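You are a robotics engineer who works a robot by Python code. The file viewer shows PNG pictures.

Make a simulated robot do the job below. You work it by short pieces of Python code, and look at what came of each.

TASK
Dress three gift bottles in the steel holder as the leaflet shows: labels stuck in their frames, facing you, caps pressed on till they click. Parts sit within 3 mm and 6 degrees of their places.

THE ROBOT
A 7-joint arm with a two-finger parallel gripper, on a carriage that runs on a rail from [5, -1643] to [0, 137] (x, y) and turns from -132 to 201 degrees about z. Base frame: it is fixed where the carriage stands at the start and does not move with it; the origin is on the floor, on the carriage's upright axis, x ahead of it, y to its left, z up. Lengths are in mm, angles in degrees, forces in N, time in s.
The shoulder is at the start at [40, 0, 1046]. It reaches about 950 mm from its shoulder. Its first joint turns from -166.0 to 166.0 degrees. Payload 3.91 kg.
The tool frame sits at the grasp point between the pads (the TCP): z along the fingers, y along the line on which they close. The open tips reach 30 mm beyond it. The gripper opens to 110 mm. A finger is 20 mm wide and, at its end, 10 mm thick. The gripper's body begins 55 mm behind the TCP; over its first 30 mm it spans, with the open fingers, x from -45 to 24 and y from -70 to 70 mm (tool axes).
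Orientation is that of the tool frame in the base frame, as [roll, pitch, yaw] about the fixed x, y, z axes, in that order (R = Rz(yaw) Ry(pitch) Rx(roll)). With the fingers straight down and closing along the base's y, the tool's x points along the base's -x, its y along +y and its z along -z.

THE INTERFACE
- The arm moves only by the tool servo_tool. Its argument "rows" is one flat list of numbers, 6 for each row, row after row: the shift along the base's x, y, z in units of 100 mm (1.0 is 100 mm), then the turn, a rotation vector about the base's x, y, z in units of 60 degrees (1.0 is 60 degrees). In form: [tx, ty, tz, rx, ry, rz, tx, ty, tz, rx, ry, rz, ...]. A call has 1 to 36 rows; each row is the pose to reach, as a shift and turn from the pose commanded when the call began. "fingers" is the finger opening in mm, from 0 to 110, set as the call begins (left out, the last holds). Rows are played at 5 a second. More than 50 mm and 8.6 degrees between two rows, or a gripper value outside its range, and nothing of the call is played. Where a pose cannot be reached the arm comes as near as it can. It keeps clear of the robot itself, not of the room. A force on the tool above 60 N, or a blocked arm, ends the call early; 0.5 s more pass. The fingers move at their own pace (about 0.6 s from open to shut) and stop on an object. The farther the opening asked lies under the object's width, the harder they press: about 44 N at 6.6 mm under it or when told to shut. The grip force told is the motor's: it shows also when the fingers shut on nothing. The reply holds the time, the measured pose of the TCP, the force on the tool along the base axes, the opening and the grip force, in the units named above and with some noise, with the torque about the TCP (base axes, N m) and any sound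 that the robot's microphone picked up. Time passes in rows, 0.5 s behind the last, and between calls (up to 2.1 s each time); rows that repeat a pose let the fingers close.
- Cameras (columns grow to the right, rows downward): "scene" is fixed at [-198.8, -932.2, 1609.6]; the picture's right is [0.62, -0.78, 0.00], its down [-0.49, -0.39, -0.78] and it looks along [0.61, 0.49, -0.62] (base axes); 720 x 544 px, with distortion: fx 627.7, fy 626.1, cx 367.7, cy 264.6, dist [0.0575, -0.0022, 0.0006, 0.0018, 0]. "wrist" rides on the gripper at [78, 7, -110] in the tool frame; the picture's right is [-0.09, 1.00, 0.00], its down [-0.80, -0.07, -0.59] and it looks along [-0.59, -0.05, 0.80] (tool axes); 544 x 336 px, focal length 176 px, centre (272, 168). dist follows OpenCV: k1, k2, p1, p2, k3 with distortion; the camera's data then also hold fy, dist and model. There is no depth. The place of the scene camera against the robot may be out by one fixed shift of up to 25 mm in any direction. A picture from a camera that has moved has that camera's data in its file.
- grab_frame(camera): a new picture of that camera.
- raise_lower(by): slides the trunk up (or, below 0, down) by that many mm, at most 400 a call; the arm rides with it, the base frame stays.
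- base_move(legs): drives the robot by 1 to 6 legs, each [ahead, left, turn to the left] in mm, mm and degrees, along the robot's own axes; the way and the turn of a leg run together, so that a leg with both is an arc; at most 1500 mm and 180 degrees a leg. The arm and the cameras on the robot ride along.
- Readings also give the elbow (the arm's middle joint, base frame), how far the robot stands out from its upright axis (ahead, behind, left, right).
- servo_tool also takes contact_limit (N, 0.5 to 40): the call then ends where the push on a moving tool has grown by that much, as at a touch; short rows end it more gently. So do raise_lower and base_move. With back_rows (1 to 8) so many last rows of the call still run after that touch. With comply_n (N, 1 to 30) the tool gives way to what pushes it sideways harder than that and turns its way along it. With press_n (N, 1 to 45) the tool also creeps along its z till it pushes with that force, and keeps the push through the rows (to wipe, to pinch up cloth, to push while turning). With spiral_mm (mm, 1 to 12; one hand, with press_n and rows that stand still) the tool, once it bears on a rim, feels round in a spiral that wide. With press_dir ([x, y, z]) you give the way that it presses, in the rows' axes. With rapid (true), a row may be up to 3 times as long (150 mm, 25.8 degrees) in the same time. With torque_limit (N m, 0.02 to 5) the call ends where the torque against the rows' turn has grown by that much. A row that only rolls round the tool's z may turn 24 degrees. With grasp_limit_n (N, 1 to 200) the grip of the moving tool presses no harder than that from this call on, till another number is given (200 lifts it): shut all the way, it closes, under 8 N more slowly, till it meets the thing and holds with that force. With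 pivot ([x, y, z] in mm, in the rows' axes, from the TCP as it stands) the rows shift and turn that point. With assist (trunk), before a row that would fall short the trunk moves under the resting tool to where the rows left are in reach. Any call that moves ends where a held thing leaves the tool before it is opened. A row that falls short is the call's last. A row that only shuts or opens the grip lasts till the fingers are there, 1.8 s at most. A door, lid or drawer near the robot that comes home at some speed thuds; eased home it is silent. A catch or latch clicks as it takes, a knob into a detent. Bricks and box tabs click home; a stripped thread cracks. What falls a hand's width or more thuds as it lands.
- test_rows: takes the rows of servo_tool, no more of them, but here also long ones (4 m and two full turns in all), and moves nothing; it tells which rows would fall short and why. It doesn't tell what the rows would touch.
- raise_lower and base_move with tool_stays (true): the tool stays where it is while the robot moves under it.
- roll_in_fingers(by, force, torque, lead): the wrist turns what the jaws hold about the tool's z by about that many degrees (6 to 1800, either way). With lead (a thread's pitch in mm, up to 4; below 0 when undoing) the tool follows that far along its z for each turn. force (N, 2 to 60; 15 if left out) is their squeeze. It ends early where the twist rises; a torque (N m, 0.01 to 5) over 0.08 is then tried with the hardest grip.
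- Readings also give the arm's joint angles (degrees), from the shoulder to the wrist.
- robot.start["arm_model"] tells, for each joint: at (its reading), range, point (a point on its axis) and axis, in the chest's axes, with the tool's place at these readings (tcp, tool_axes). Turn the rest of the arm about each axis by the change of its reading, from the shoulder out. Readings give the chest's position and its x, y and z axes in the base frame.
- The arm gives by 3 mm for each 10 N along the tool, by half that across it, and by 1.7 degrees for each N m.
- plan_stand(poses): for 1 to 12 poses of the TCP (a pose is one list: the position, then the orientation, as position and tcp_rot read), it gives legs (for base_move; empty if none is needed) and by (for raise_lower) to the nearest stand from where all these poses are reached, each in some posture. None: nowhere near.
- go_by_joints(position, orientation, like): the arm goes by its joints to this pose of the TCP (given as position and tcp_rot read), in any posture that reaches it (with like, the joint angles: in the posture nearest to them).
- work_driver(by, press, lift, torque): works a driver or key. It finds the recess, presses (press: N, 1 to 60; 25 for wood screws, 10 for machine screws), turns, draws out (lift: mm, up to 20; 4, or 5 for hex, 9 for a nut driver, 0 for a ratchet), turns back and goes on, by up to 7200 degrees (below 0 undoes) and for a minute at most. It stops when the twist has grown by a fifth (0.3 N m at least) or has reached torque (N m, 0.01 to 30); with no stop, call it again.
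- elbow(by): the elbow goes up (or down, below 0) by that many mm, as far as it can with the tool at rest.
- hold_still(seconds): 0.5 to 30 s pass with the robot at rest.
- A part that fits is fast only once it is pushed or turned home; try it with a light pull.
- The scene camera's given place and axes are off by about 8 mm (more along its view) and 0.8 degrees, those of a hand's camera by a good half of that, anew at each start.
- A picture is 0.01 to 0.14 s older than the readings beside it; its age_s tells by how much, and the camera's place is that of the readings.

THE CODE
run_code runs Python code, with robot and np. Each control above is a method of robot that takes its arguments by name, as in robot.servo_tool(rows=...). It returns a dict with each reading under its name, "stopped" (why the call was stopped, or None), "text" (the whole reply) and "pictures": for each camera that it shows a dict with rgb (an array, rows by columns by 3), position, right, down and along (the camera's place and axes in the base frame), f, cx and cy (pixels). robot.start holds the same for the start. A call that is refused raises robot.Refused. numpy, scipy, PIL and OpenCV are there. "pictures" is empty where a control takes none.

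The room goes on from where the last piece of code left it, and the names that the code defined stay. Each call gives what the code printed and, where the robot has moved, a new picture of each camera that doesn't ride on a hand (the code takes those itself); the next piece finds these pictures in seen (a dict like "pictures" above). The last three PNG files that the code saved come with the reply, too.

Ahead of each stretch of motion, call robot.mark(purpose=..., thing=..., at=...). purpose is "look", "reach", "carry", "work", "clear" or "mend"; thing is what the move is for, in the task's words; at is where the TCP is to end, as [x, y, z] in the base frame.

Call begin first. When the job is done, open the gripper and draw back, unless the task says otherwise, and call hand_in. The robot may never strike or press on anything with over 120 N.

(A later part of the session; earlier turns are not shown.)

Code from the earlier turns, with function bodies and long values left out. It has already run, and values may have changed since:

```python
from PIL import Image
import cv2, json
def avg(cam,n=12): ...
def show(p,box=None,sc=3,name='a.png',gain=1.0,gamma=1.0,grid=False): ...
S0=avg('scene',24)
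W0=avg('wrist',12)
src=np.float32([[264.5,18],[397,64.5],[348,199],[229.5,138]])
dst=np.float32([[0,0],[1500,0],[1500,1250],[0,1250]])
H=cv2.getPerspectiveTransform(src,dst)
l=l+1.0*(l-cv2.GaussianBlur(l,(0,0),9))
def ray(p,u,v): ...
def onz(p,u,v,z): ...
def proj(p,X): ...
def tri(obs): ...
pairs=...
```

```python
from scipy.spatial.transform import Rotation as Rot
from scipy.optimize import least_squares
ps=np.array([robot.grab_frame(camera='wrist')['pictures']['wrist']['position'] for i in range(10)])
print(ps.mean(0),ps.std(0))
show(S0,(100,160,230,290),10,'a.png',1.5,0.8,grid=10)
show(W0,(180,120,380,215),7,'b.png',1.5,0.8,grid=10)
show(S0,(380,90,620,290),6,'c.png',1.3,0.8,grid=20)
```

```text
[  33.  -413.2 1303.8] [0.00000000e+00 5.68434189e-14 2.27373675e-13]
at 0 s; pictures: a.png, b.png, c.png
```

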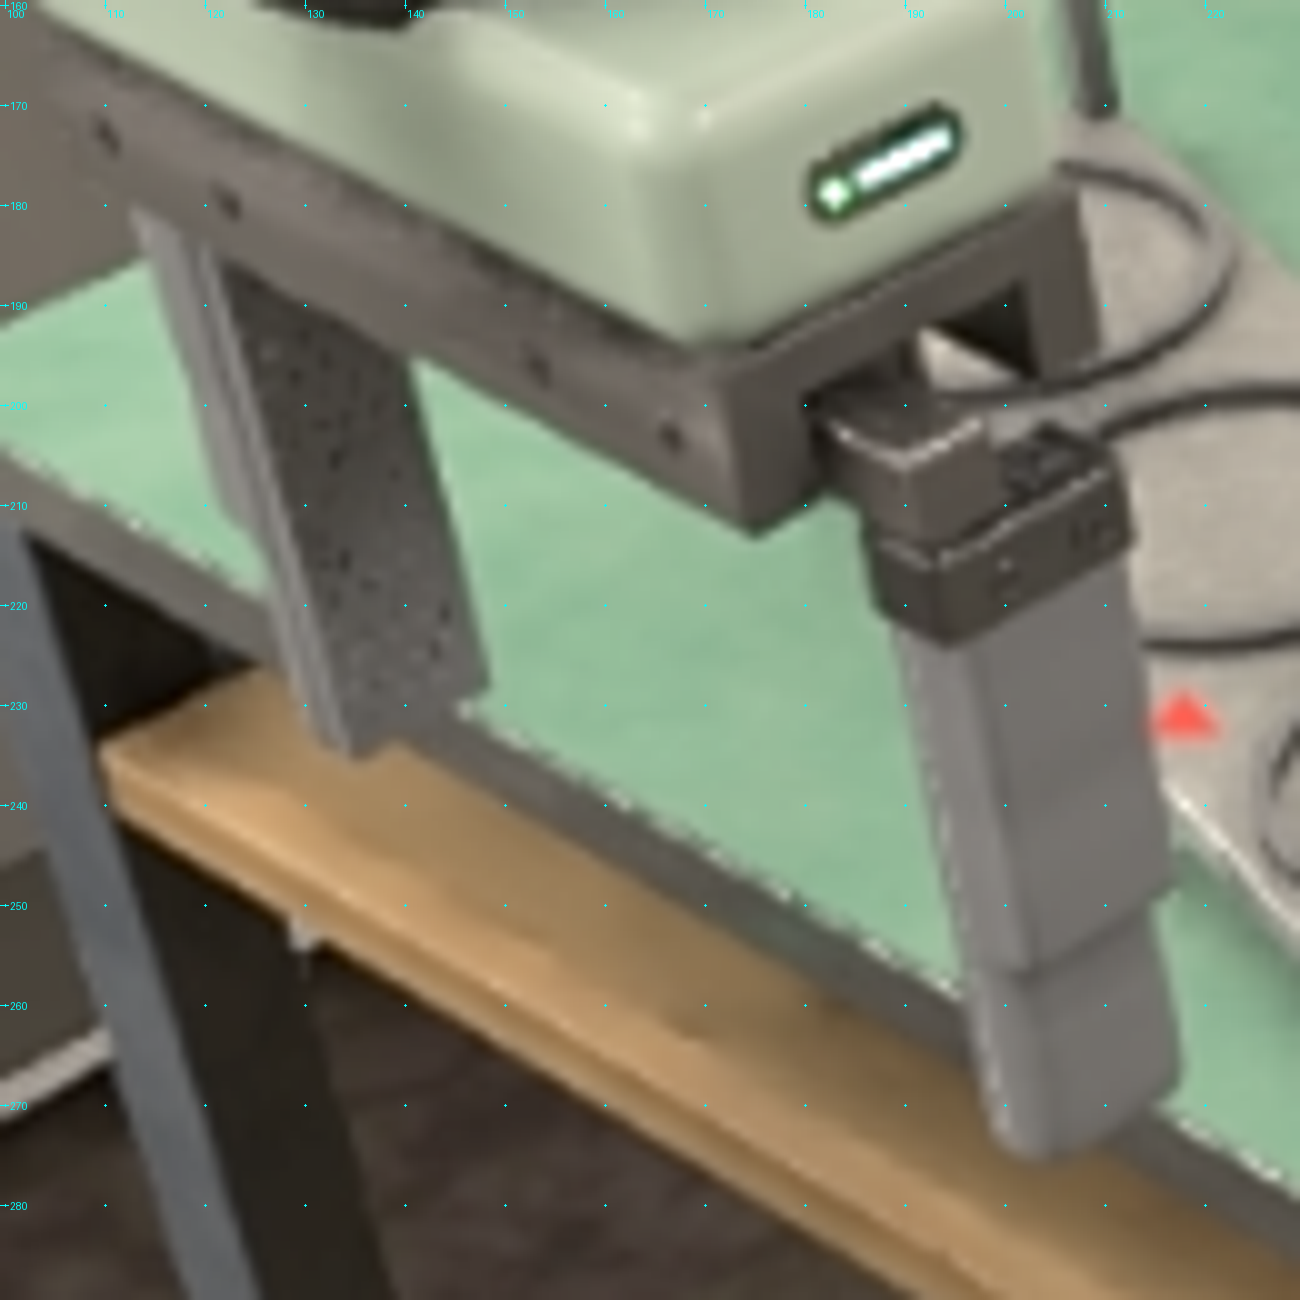

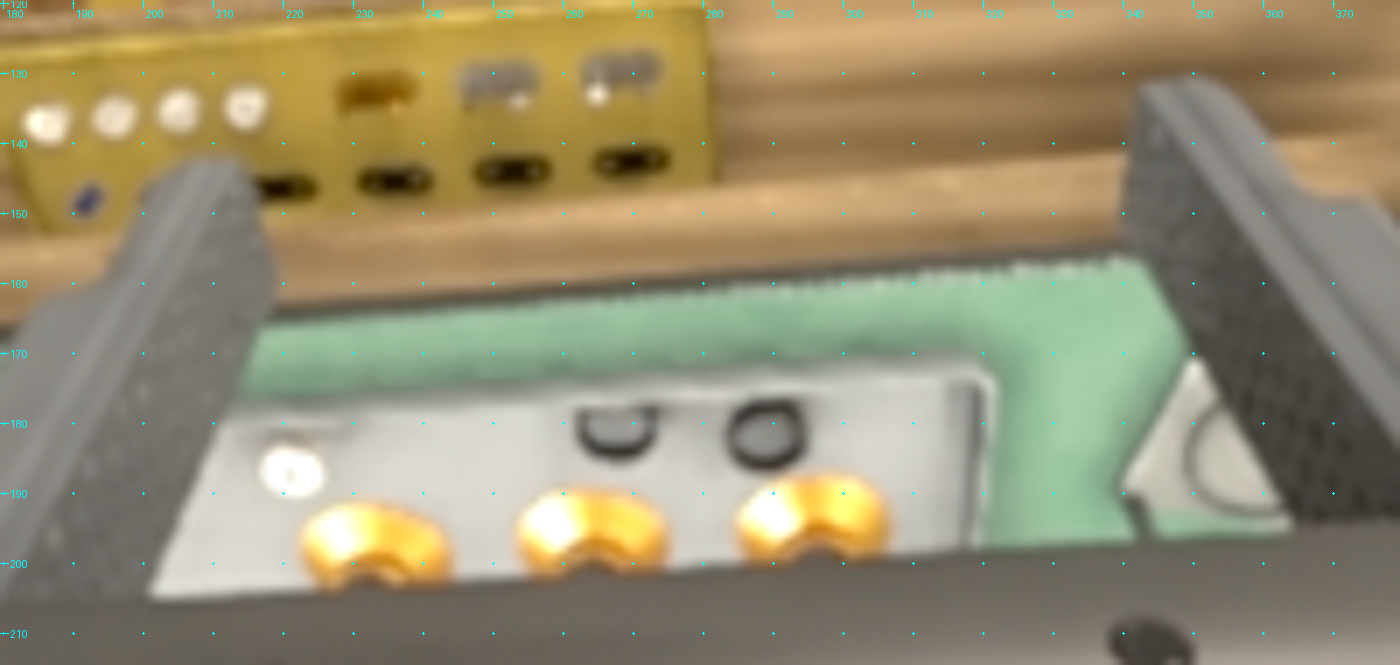

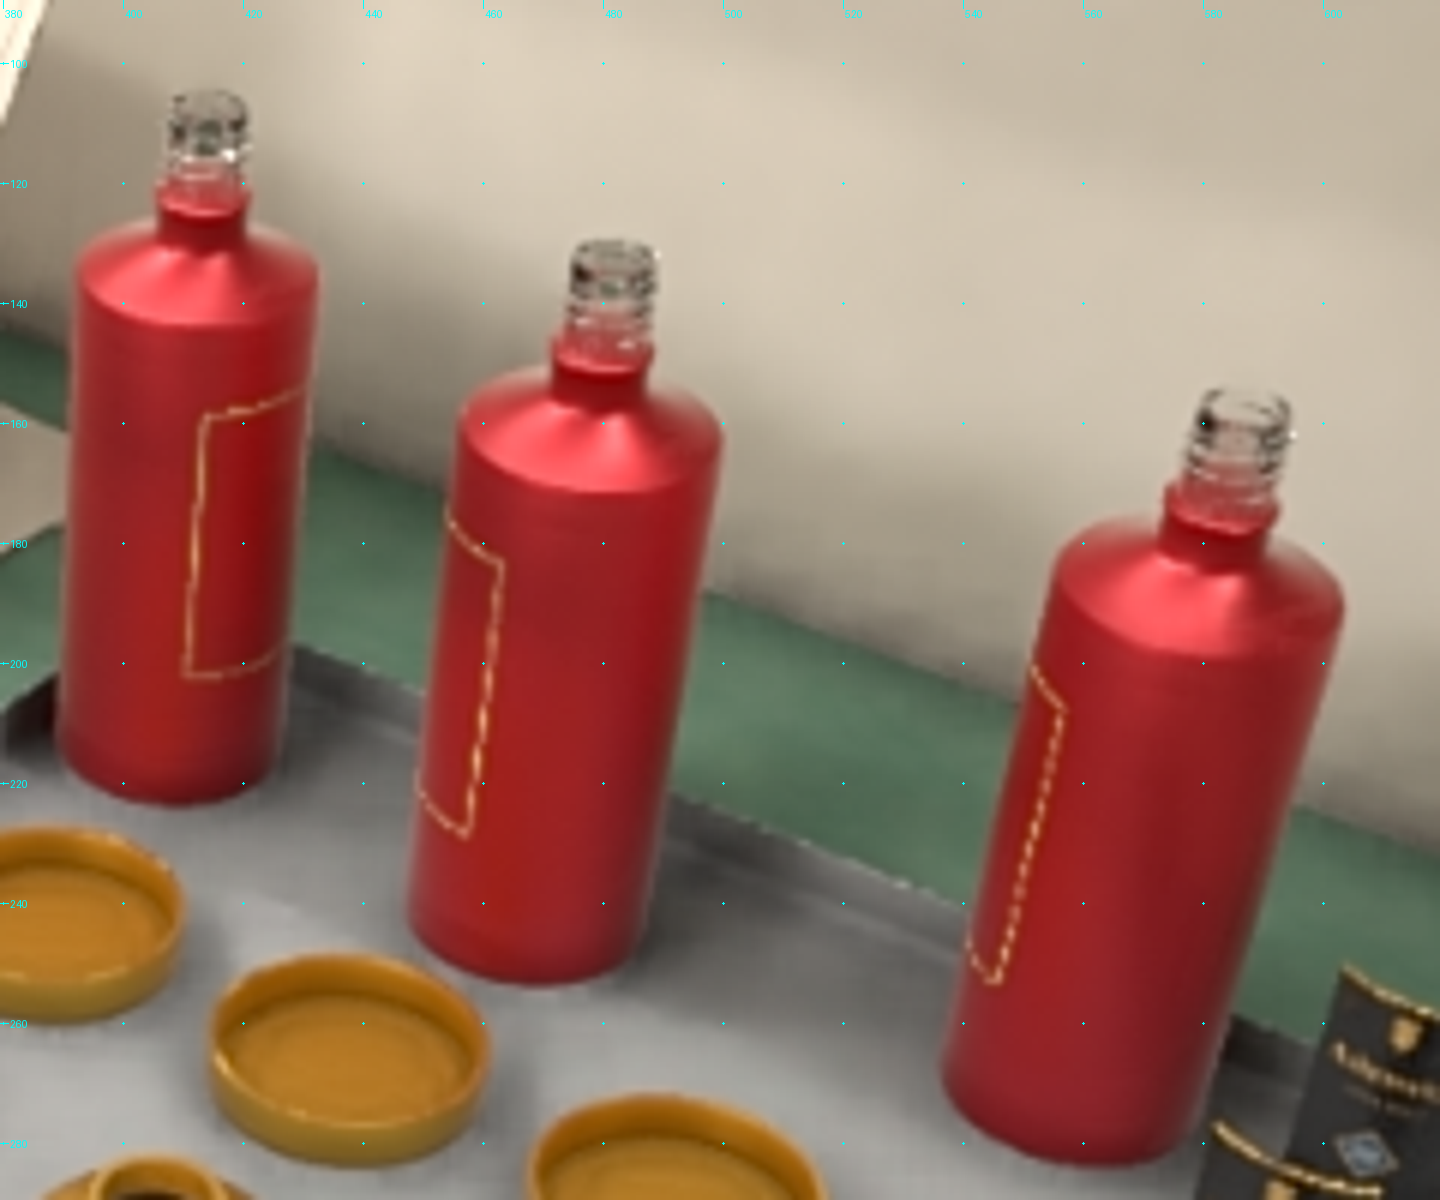

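```python
def Rm(rpy): return Rot.from_euler('xyz',rpy,degrees=True).as_matrix()
def corr(p,c):
    q=dict(p); A=np.stack([p['right'],p['down'],p['along']],1)
    U,_,Vt=np.linalg.svd(A);A=U@Vt
    q['position']=np.array(p['position'])+A@c[:3]
    B=A@Rot.from_rotvec(np.radians(c[3:6])).as_matrix()
    q['right'],q['down'],q['along']=B.T
    return q
P0=np.array([111.0,-418.4,1194.6]);R0=Rm([180,0.1,180])
# hand eye nominal
A0=np.stack([W0['right'],W0['down'],W0['along']],1)
print(R0.T@(W0['position']-P0),(R0.T@A0).T.round(4))
pairs={'tablecorner':((88.5,197.7),(507,145.5)),
'holderFR':((240.5,265.3),(350,170.7)),
'holderBR':((290.2,245),(339.3,190)),
'rail top L':((198.5,120.3),(459.3,233.5)),
'pourer1':((442.5,350),(221.2,187.3)),
'pourer3':((521.7,423.5),(168.6,178.6)),
'cap3':((597.5,452),(140,186)),
'tablecornerR':((607,497),(132.8,173)),
'ring1':((339,294),(289,182.5)),
'blk1':((390.7,435),(269.7,142.5)),'blk2':((427,458.5),(252.8,143.8)),'blk3':((466.3,484),(236,145.2)),
}
scr=[((166.7,203.2),(168,221.3)),((153.5,196.5),(217,219.3)),((122.3,180),(344,212.5)),((110,173),(399.3,209.6))]
keys=list(pairs)
def res(x):
    s=corr(S0,x[:6]);w=corr(W0,x[6:12]);r=[x[:3]/15,x[3:6]/0.6,x[6:9]/3,x[9:12]/0.35]
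    X=x[16:].reshape(-1,3)
    for k,Xi in zip(keys,X):
        r+=[(proj(s,Xi)[0]-pairs[k][0])/0.6,(proj(w,Xi)[0]-pairs[k][1])/0.6]
    sx,y1,y2,sz=x[12:16]
    for (a,b),yy in zip(scr,[-y2,-y1,y1,y2]):
        Xi=P0+R0@[sx,yy,sz]; r+=[(proj(s,Xi)[0]-a)/0.5,(proj(w,Xi)[0]-b)/0.5]
    r+=[[(sx-24)/1]]
    for t,a,b in [((10,55,30),(135.5,235.5),(342.5,131)),((-10,55,30),(148.5,228.3),(339.3,152)),((10,-55,30),None,(213.3,142)),((-10,-55,30),None,(219,161)),((10,-65,30),(203,276),None),((-10,-65,30),(217.7,268.5),None)]:
        Xi=P0+R0@t
        if a: r+=[(proj(s,Xi)[0]-a)/1]
        if b: r+=[(proj(w,Xi)[0]-b)/1]
    i=keys.index
    r+=[[(X[i('tablecorner'),2]-X[i('tablecornerR'),2])/0.5,(X[i('holderFR'),2]-X[i('holderBR'),2])/0.5,(X[i('holderFR'),2]-X[i('tablecorner'),2]-6)/3,(X[i('blk1'),2]-X[i('blk2'),2])/0.5,(X[i('blk3'),2]-X[i('blk2'),2])/0.5]]
    return np.concatenate(r)
x0=np.r_[np.zeros(12),24,25,45,-62,np.concatenate([onz(W0,*pairs[k][1],860) for k in keys])]
o=least_squares(res,x0);x=o.x
print(o.cost,x[:16].round(2));cs,cw=x[:6],x[6:12]
for k,Xi in zip(keys,x[16:].reshape(-1,3)):print(k,Xi.round(1))
print(o.fun.round(1))
C=np.linalg.inv(o.jac.T@o.jac);print(np.sqrt(np.diag(C))[:22].round(2))
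```

```text
[  77.80929134    5.2        -109.33596929] [[-8.840e-02  9.960e-01 -2.000e-04]
 [-8.010e-01 -7.120e-02 -5.943e-01]
 [-5.920e-01 -5.230e-02  8.042e-01]]
40.6503848355876 [-1.500e-01  1.026e+01 -3.800e-01 -3.600e-01  1.060e+00  5.000e-02
 -3.050e+00 -2.130e+00  1.760e+00 -2.800e-01 -1.500e-01 -2.800e-01
  2.212e+01  2.510e+01  4.566e+01 -6.236e+01]
tablecorner [345.2 241.9 848.9]
holderFR [ 380.3 -198.   860.6]
holderBR [ 480.  -224.4  860.5]
rail top L [577.9 127.5 978.9]
pourer1 [ 411.6 -617.5  880.4]
pourer3 [ 365.3 -777.   876.1]
cap3 [ 381.3 -877.1  882.9]
tablecornerR [ 351.5 -909.2  848.8]
ring1 [ 424.8 -395.3  865.1]
blk1 [ 497.7 -472.3  444.5]
blk2 [ 497.8 -566.9  444.5]
blk3 [ 498.1 -662.2  444.5]
[-0.   0.7 -0.  -0.6  1.8  0.1 -1.  -0.7  0.6 -0.8 -0.4 -0.8 -0.6 -0.1
 -0.4  0.4  3.3 -0.5  3.1 -4.9 -1.   0.4 -0.9  1.9 -0.1 -0.2 -0.1 -0.1
 -0.1  0.1  0.   0.3 -0.1  0.2  0.   0.5  0.  -0.  -0.  -0.  -0.1 -0.5
 -1.1 -0.2 -0.3  0.6  0.1  1.1 -0.1  0.2  0.2  0.5 -0.1  0.1  0.   0.5
 -0.1  0.  -0.2  0.3 -0.2  0.6 -0.4  0.4 -0.5 -0.3  0.  -0.6 -0.2 -0.5
  0.1 -0.   0.1  0.5 -0.3  0.2 -1.9 -1.1  0.1 -0.1  0.9  0.3 -0.6 -0.2
  0.2  1.  -0.4  1.3 -0.5  1.   0.8  0.5 -0.9  0.3  0.2  1.9  0.  -0. ]
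[2.85 2.64 5.22 0.24 0.22 0.18 0.33 0.79 0.98 0.26 0.18 0.13 0.59 0.28
 0.47 0.77 4.   7.57 3.9  3.82 3.51 4.23]
at 0 s; pictures: none, as the robot has not moved
```

```python
pairs['holderFR']=((240.5,265.3),None)
def res2(x):
    pairs['holderFR']=((240.5,265.3),proj(corr(W0,x[6:12]),x[16:].reshape(-1,3)[1])[0])
    return res(x)
o=least_squares(res2,x);x=o.x
print(o.cost,x[:16].round(2));cs,cw=x[:6],x[6:12]
for k,Xi in zip(keys,x[16:].reshape(-1,3)):print(k,Xi.round(1))
Sc=corr(S0,cs);ZT=x[18]
for k,(u,v,h) in {'ringR':(250.5,237.7,8),'ringM':(222,211,8),'co1':(387.8,239.8,18),'co2':(437.7,263,18),'co3':(492,287,18),
 'cone1':(354.6,264,25),'cone2':(405.6,289,25),'cone3':(461.7,317.3,25),'r1':(339,294,14),'r2':(366.3,315,14),'r3':(304.5,197,12),
 'p2':(524.6,394.7,26),'cap1':(524,360,34),'cap2':(580,333,34),'b1bot':(407.5,210,2),'b2bot':(467.5,238,2),'b3bot':(559,267,2),
 'st1FL':(541.5,352.5,2),'st1FR':(573.5,368,2),'st2FR':(596,336,2),'st3FR':(616,307.5,2),'trayFL':(284,280,16),'trayFR':(575,441,16),'trayBR':(668,293,16),
 'leafL':(229,138,0),'leafR':(347.5,200,0)}.items():
    print(k,onz(Sc,u,v,ZT+h).round(1))
def height(p,u,v,xy):
    o,d=ray(p,u,v);t=np.dot(np.array(xy[:2])-o[:2],d[:2])/np.dot(d[:2],d[:2]);return o+t*d
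for b,t in [((407.5,210),(414.2,108.5)),((467.5,238),(481.8,133.5)),((559,267),(587,159))]:
    print(height(Sc,*t,onz(Sc,*b,ZT+2)).round(1))
print(height(Sc,397,64.5,onz(Sc,347.5,200,ZT)+[70,0,0]))
```

```text
11.856610943760392 [ 2.460e+00  1.015e+01  1.300e-01 -3.800e-01  8.400e-01  7.000e-02
 -3.190e+00 -2.110e+00  1.870e+00 -2.900e-01 -5.000e-02 -2.300e-01
  2.198e+01  2.512e+01  4.571e+01 -6.226e+01]
tablecorner [346.1 248.3 846.1]
holderFR [ 381.8 -187.1  853.1]
holderBR [ 485.4 -217.5  853.1]
rail top L [567.9 118.1 985.6]
pourer1 [ 410.9 -616.5  880.1]
pourer3 [ 365.1 -776.   875.5]
cap3 [ 381.3 -876.   882.3]
tablecornerR [ 352.8 -908.3  846.1]
ring1 [ 423.4 -394.6  865.5]
blk1 [ 496.1 -470.3  444.4]
blk2 [ 496.3 -564.9  444.4]
blk3 [ 496.7 -660.2  444.4]
ringR [ 453.9 -139.   854.1]
ringM [483.  -23.5 854.1]
co1 [ 608.  -365.3  864.1]
co2 [ 607.5 -482.   864.1]
co3 [ 609.9 -595.5  864.1]
cone1 [ 501.4 -367.3  871.1]
cone2 [ 502.5 -482.1  871.1]
cone3 [ 501.9 -597.3  871.1]
r1 [ 428.5 -390.3  860.1]
r2 [ 416.  -461.6  860.1]
r3 [ 627.2 -126.4  858.1]
p2 [ 417.1 -755.1  872.1]
cap1 [ 471.2 -725.5  880.1]
cap2 [ 580.1 -768.4  880.1]
b1bot [ 737.9 -322.2  848.1]
b2bot [ 730.4 -475.   848.1]
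b3bot [ 757.7 -658.4  848.1]
st1FL [ 533.6 -730.6  848.1]
st1FR [ 534.3 -784.5  848.1]
st2FR [ 624.6 -784.4  848.1]
st3FR [ 713.8 -784.1  848.1]
trayFL [ 394.2 -289.   862.1]
trayFR [ 395.2 -843.5  862.1]
trayBR [ 790.1 -843.3  862.1]
leafL [724.6 220.6 846.1]
leafR [ 690.5 -195.   846.1]
[ 738.6 -323.2 1080.5]
[ 730.4 -474.9 1079.8]
[ 757.6 -657.8 1079.9]
[ 792.8855925  -241.22552503 1129.03954737]
at 0 s; pictures: none, as the robot has not moved
```

```python
def Rz(a): return Rot.from_euler('z',a,degrees=True).as_matrix()
def Ry(a): return Rot.from_euler('y',a,degrees=True).as_matrix()
RD=np.diag([-1.,1,-1])
def ori(yaw=0,tilt=0):
    # fingers down, leaning forward (toward yaw) by tilt
    return Rz(yaw)@Ry(-tilt)@RD
def rpy(R): return Rot.from_matrix(R).as_euler('xyz',degrees=True).round(2).tolist()
print(ori(0,15)[:,2])
poses={'co1':([600,-365,885],ori(0,15)),'co3':([600,-595,885],ori(0,15)),'ringL':([505,94,890],ori(-14,15)),'b1':([738,-322,1075],ori(45,0)),'b2':([730,-475,1075],ori(0,0)),
'b3':([750,-655,1070],ori(-25,25)),'lab3':([700,-757,900],ori(0,70)),'labR':([390,-122,945],ori(-14,70)),'capL':([512,92,1110],ori(-14,0)),'cap3':([381,-876,885],ori(0,0))}
r=robot.plan_stand(poses=[list(map(float,p))+rpy(R) for p,R in poses.values()]);print(r)
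poses['b3']=([758,-658,1075],ori(-30,0))
r=robot.plan_stand(poses=[list(map(float,p))+rpy(R) for p,R in poses.values()]);print(r)
r=robot.plan_stand(poses=[list(map(float,p))+rpy(R) for p,R in [poses['b3']]]);print(r)
```

```text
[ 0.25881905  0.         -0.96592583]
{'stopped': None, 'text': 'legs: None\nby: None', 'legs': None, 'by': None, 'pictures': {}}
{'stopped': None, 'text': 'legs: None\nby: None', 'legs': None, 'by': None, 'pictures': {}}
{'stopped': None, 'text': 'legs: None\nby: None', 'legs': None, 'by': None, 'pictures': {}}
at 0 s; pictures: scene
```

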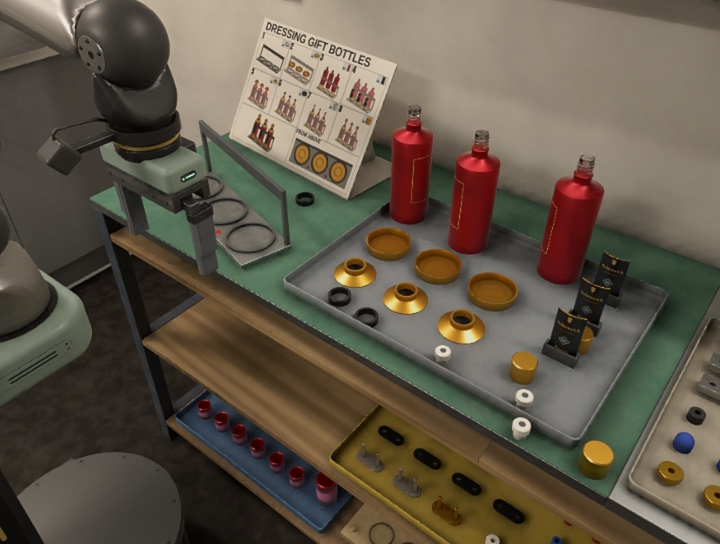

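```python
for k,(p,R) in poses.items():
    r=robot.plan_stand(poses=[list(map(float,p))+rpy(R)]);print(k,r['legs'],r['by'])
AM=robot.start['arm_model']
def fk(q,chest=(0.7,-1,1046.7),head=0,full=False):
    R=np.eye(3);t=np.zeros(3);pts=[]
    for a,p,q0,qi in zip(AM['axis'],AM['point'],AM['at'],q):
        a=np.array(a)/np.linalg.norm(a);p=np.array(p)
        pts.append(R@p+t)
        Ri=Rot.from_rotvec(a*np.radians(qi-q0)).as_matrix()
        t=R@(p-Ri@p)+t;R=R@Ri
    H=Rz(head);P=H@(R@AM['tcp']+t)+chest;Rt=H@R@np.array(AM['tool_axes']).T
    if full: return P,Rt,[H@x+chest for x in pts]
    return P,Rt
for e in [2,10,20,30,40,95,147]:
    q=np.array(AM['at']);q[3]=e
    P,R,pts=fk(q,full=True);print(e,np.linalg.norm(pts[5]-pts[1]).round(1))
for t in [0,10,20,30,40]:
  for k,p in {'b1':[738,-322,1075],'b2':[730,-475,1075],'b3':[758,-658,1075]}.items():
    r=robot.plan_stand(poses=[list(map(float,p))+rpy(ori(0,t))]);print(k,t,r['legs'],r['by'])
```

```text
co1 [[0.2, -72.0, 0.0]] 0.0
co3 [[0.9, -297.0, 0.0]] 0.0
ringL [] 0.0
b1 None None
b2 None None
b3 None None
lab3 [[1.4, -447.0, 0.0]] 0.0
labR [[-0.4, 141.0, 0.0]] -200.0
capL [] 0.0
cap3 [[1.4, -447.0, 0.0]] 0.0
2 741.1
10 743.7
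20 741.8
30 734.3
40 721.2
95 555.8
147 283.3
b1 0 None None
b2 0 None None
b3 0 None None
b1 10 [[0.9, -297.0, 0.0]] 0.0
b2 10 [[1.2, -372.0, 0.0]] 0.0
b3 10 None None
b1 20 [[0.7, -222.0, 0.0]] 0.0
b2 20 [[1.2, -372.0, 0.0]] 0.0
b3 20 [[1.9, -597.0, 0.0]] 0.0
b1 30 [[0.7, -222.0, 0.0]] 0.0
b2 30 [[1.2, -372.0, 0.0]] 0.0
b3 30 [[1.9, -597.0, 0.0]] 0.0
b1 40 [[0.7, -222.0, 0.0]] 0.0
b2 40 [[1.2, -372.0, 0.0]] 0.0
b3 40 [[1.9, -597.0, 0.0]] 0.0
at 0 s; pictures: scene
```

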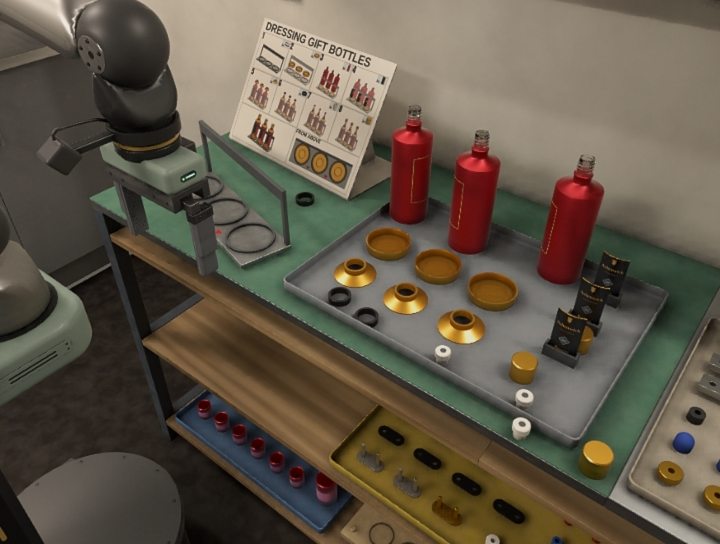

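```python
from scipy.spatial.transform import Slerp
class St: pass
st=St(); st.P=np.array([111.2,-419.3,1194.8]); st.R=ori(0,0); st.log=[]; st.last=None
def rotv(Ra,Rb): return np.degrees(Rot.from_matrix(Rb@Ra.T).as_rotvec())
def plan(wps,v=45,w=8,acc=14,rad=50,vend=None,P0=None,R0=None):
    P0=st.P if P0 is None else P0; R0=st.R if R0 is None else R0
    Ps=[np.array(P0,float)];Rs=[R0]
    for wp in wps:
        if isinstance(wp,tuple) and len(wp)==2: Ps.append(np.array(wp[0],float));Rs.append(wp[1])
        else: Ps.append(np.array(wp,float));Rs.append(Rs[-1])
    k=v/w
    Q=np.array([np.r_[p,rotv(R0,R)*k] for p,R in zip(Ps,Rs)])
    pts=[Q[0]]
    for i in range(1,len(Q)-1):
        a=Q[i-1]-Q[i];b=Q[i+1]-Q[i];la,lb=np.linalg.norm(a),np.linalg.norm(b)
        if la<1e-6 or lb<1e-6: continue
        r=rad[i-1] if hasattr(rad,'__len__') else rad
        A=Q[i]+a/la*min(r,la*(0.5 if i>1 else 0.7));B=Q[i]+b/lb*min(r,lb*(0.5 if i<len(Q)-2 else 0.7))
        for t in np.linspace(0,1,20): pts.append((1-t)**2*A+2*t*(1-t)*Q[i]+t*t*B)
    pts.append(Q[-1]);pts=np.array(pts)
    d=np.diff(pts,axis=0);ds=np.maximum(np.linalg.norm(d[:,:3],axis=1),np.linalg.norm(d[:,3:],axis=1))+1e-9
    s=np.r_[0,np.cumsum(ds)];L=s[-1]
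    ss=np.linspace(0,L,600);X=np.stack([np.interp(ss,s,pts[:,j]) for j in range(6)],1)
    h=L/599
    vv=np.full(600,float(v))
    if L>20:
        m=max(1,int(4/h));T=np.gradient(X[:,:3],h,axis=0);kap=np.zeros(600)
        if 2*m<600: kap[m:-m]=np.linalg.norm(T[2*m:]-T[:-2*m],axis=1)/(2*m*h)
        vv=np.minimum(vv,np.sqrt(1.5*acc/(kap+1e-9)))
    vv[0]=min(2,v);vv[-1]=min(1,v)
    if vend: vv[ss>L-vend[0]]=np.minimum(vv[ss>L-vend[0]],vend[1])
    for i in range(1,600): vv[i]=min(vv[i],np.sqrt(vv[i-1]**2+2*acc*h))
    for i in range(598,-1,-1): vv[i]=min(vv[i],np.sqrt(vv[i+1]**2+2*acc*h))
    t=np.r_[0,np.cumsum(2*h/(vv[1:]+vv[:-1]))];n=max(1,int(np.ceil(t[-1])))
    tt=np.linspace(0,t[-1],n+1)[1:]
    Y=np.stack([np.interp(tt,t,X[:,j]) for j in range(6)],1)
    rows=np.c_[(Y[:,:3]-P0)/100,Y[:,3:]/k/60]
    return rows,Ps[-1],Rs[-1]
def report(r,tag=''):
    st.last=r;P=np.array(r['position']);R=Rm(r['tcp_rot'])
    st.log.append((tag,st.P.copy(),st.R.copy(),r))
    extra=[l for l in r['text'].split('\n') if not any(l.startswith(k) for k in ['time_s','position','tcp_rot','force:','moment','finger_gap','gripper_force','joint angles','elbow','trunk travel','robot x','stands out','chest'])]
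    print(tag,'t',r['time_s'],'pos',P,'d',(P-st.P).round(1),'drot',rotv(st.R,R).round(2),'F',r['force'],'M',r['moment'],'gap',r['finger_gap'],'gf',r['gripper_force'],'q',r['joint angles'],'chest',r['chest position'],'STOP:' if r['stopped'] else '',r['stopped'] or '',extra or '')
def move(wps,tag='',fingers=None,hold=0,test=False,v=45,w=8,acc=14,rad=50,vend=None,**kw):
    rows,P,R=plan(wps,v,w,acc,rad,vend)
    if hold: rows=np.vstack([rows]+[rows[-1:]]*hold)
    if test:
        idx=np.unique(np.linspace(0,len(rows)-1,min(36,len(rows))).round().astype(int))
        t=robot.test_rows(rows=rows[idx].ravel().tolist());print(tag,len(rows),'rows',t['text']);return t
    assert len(rows)<=36,len(rows)
    if fingers is not None: kw['fingers']=float(fingers)
    r=robot.servo_tool(rows=rows.ravel().tolist(),**kw)
    if r['stopped']: st.P=np.array(r['position']);st.R=Rm(r['tcp_rot'])
    else: st.P,st.R=P,R
    report(r,tag);return r
def grip(f,n=3,tag='grip',**kw):
    r=robot.servo_tool(rows=[0.]*6*n,fingers=float(f),**kw);report(r,tag);return r
V={'S0':S0,'W0':W0}
W0['cam']='wrist';S0['cam']='scene';W0['cmd']=(st.P.copy(),st.R.copy());W0['read']=(P0,R0)
def snap(name,cam='wrist',n=8):
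    p=avg(cam,n);p['cam']=cam;p['cmd']=(st.P.copy(),st.R.copy());p['read']=(np.array(st.last['position']),Rm(st.last['tcp_rot']));p['gap']=st.last['finger_gap'];V[name]=p;return p
move([([420,-375,1070],ori(0,15))],test=True)
robot.mark(purpose='reach',thing='first coaster',at=[600,-365,885])
move([([420,-375,1070],ori(0,15))],'a',fingers=100)
p=snap('W1');show(p,None,2.5,'a.png',1.1,0.9)
print(st.R.T@(p['position']-st.P), p['read'][1].T@(p['position']-p['read'][0]))
snap('S1','scene',12)
print(st.last['text'])
```

```text
11 rows every row is in reach
a t 2.6 pos [ 418.8 -374.9 1070.3] d [-1.2  0.1  0.3] drot [-0.   0.2 -0. ] F [-0.3, -0.1, -0.5] M [-0.01, -0.01, -0.03] gap 100.0 gf 0.1 q [26.6, 20.6, -28.3, 97.8, 25.6, 57.1, -65.3] chest [0.8, -1.1, 1046.7]   ["joints allow a turn about the tool's z of: [260.0, -120.0]"]
[  80.43520576    7.2        -108.20516473] [  79.7288679     7.1        -107.32715231]
time_s: 2.6
position: [418.8, -374.9, 1070.3]
tcp_rot: [-180.0, 14.8, 180.0]
force: [-0.3, -0.1, -0.5]
moment: [-0.01, -0.01, -0.03]
finger_gap: 100.0
gripper_force: 0.1
joint angles: [26.6, 20.6, -28.3, 97.8, 25.6, 57.1, -65.3]
elbow: [180.1, -90.0, 1390.1]
joints allow a turn about the tool's z of: [260.0, -120.0]
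trunk travel left (down, up): [-491.0, 99.0]
robot x, y, heading: [2.5, -1.2, 0.1]
stands out: [447.0, 209.0, 347.0, 1854.0]
chest position: [0.8, -1.1, 1046.7]
chest axes: [[1.0, 0.0, -0.0001], [0.0, 1.0, 0.0001], [0.0001, -0.0001, 1.0]]
at 3 s; pictures: scene, a.png
```

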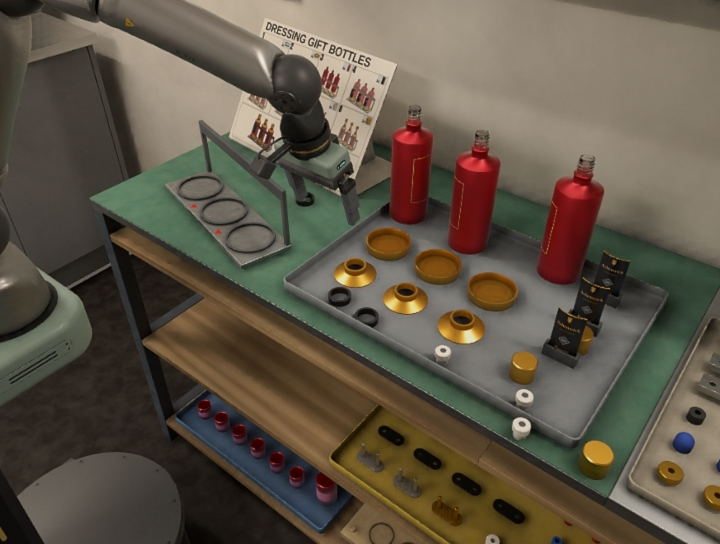

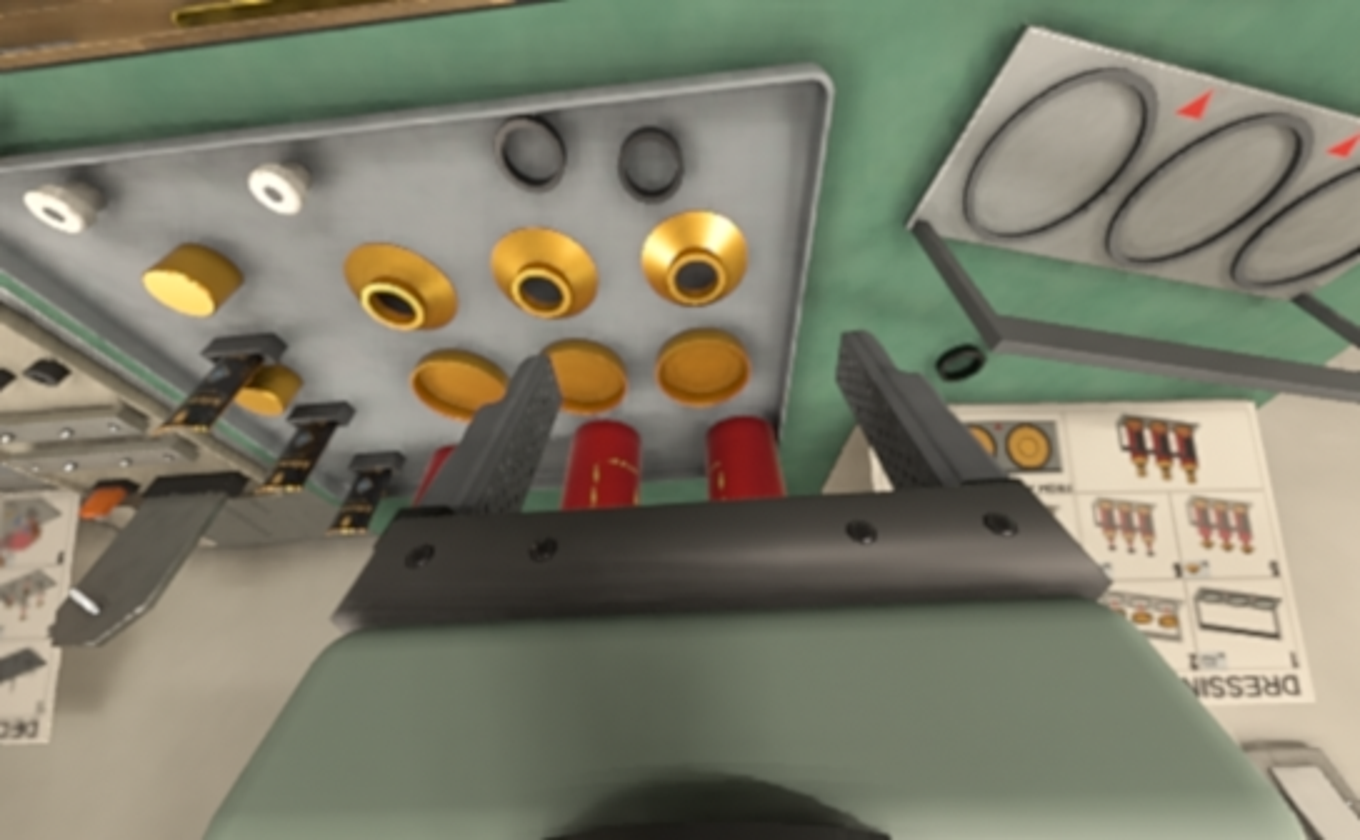

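```python
def camrel(p):
    A=np.stack([p['right'],p['down'],p['along']],1)
    for nm,(P,R) in [('cmd',p['cmd']),('read',p['read'])]:
        print(nm,(R.T@(p['position']-P)).round(1),Rot.from_matrix(R.T@A).as_euler('zyx',degrees=True).round(2))
camrel(W0);camrel(V['W1'])
r=st.last;P,R=fk(r['joint angles'],r['chest position']);print(P,rotv(st.R,R))
r=robot.base_move(legs=[[1,-360,0]],tool_stays=True);report(r,'base')
print(r['text'])
p=snap('W2');camrel(p);snap('S2','scene',12)
P,R=fk(r['joint angles'],r['chest position']);print(P,rotv(st.R,R))
show(p,None,2.5,'a.png',1.1,0.9)
```

```text
cmd [  78.2    6.1 -109. ] [ 96.3  -36.4    3.73]
read [  77.8    5.2 -109.3] [ 96.3  -36.3    3.72]
cmd [  80.4    7.2 -108.2] [ 96.31 -36.09   3.77]
read [  79.7    7.1 -107.3] [ 96.33 -36.29   3.78]
[ 418.96641143 -376.45395822 1069.78943149] [-0.086835    0.15338079 -0.09413672]
base t 10.2 pos [ 417.9 -377.5 1068.6] d [-2.1 -2.5 -1.4] drot [-0.   0.2 -0. ] F [0.3, -1.3, 0.7] M [0.04, -0.02, 0.0] gap 100.0 gf 0.0 q [-3.7, -5.6, -6.0, 128.1, -0.1, 42.7, -2.3] chest [0.2, -362.9, 1046.2]   
time_s: 10.2
position: [417.9, -377.5, 1068.6]
tcp_rot: [-180.0, 14.8, 180.0]
force: [0.3, -1.3, 0.7]
moment: [0.04, -0.02, 0.0]
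finger_gap: 100.0
gripper_force: 0.0
joint angles: [-3.7, -5.6, -6.0, 128.1, -0.1, 42.7, -2.3]
elbow: [40.2, -364.4, 1428.8]
trunk travel left (down, up): [-491.0, 99.0]
robot x, y, heading: [0.9, -361.3, 0.2]
stands out: [445.0, 209.0, 709.0, 1492.0]
chest position: [0.2, -362.9, 1046.2]
chest axes: [[1.0, 0.0007, 0.0], [-0.0007, 1.0, 0.0003], [0.0, -0.0003, 1.0]]
cmd [  80.8    5.4 -106.9] [ 96.32 -36.13   3.8 ]
read [  78.8    7.9 -107.4] [ 96.33 -36.33   3.81]
[ 416.79838488 -378.28093997 1068.19026546] [-0.0856809   0.22142988  0.00401628]
at 10 s; pictures: scene, a.png
```

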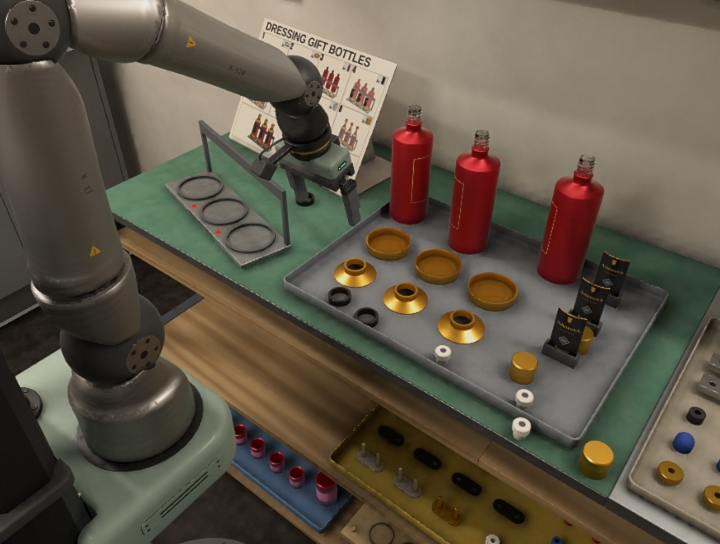

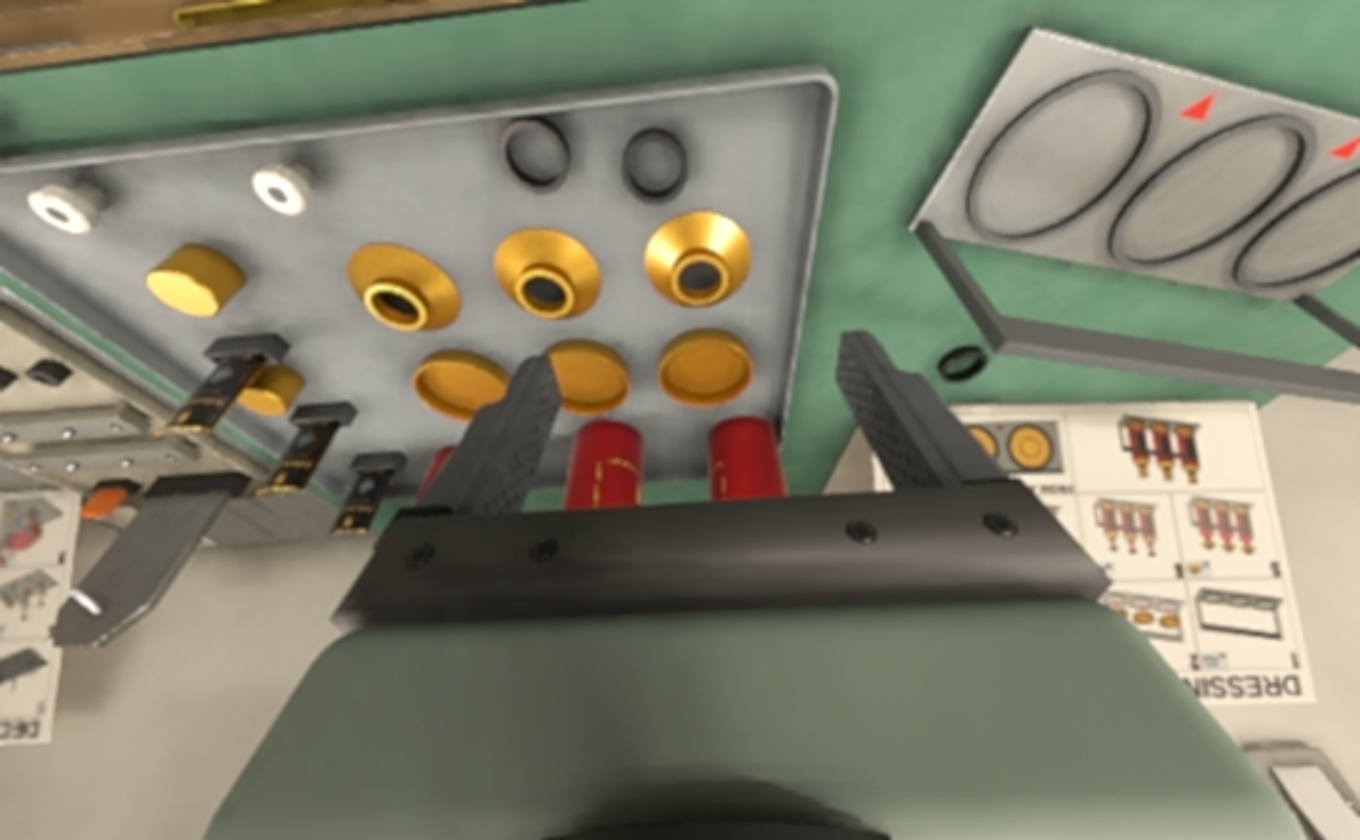

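```python
st.P=np.array([418.3,-377.2,1068.6])
V['W2']['cmd']=(st.P.copy(),st.R.copy())
show(V['W2'],(350,0,544,170),7,'a.png',1.1,0.9,grid=10)
show(V['W2'],(130,30,330,180),7,'b.png',1.1,0.9,grid=10)
show(V['S2'],(155,110,320,275),8,'c.png',1.3,0.9,grid=10)
```

```text
at 10 s; pictures: a.png, b.png, c.png
```

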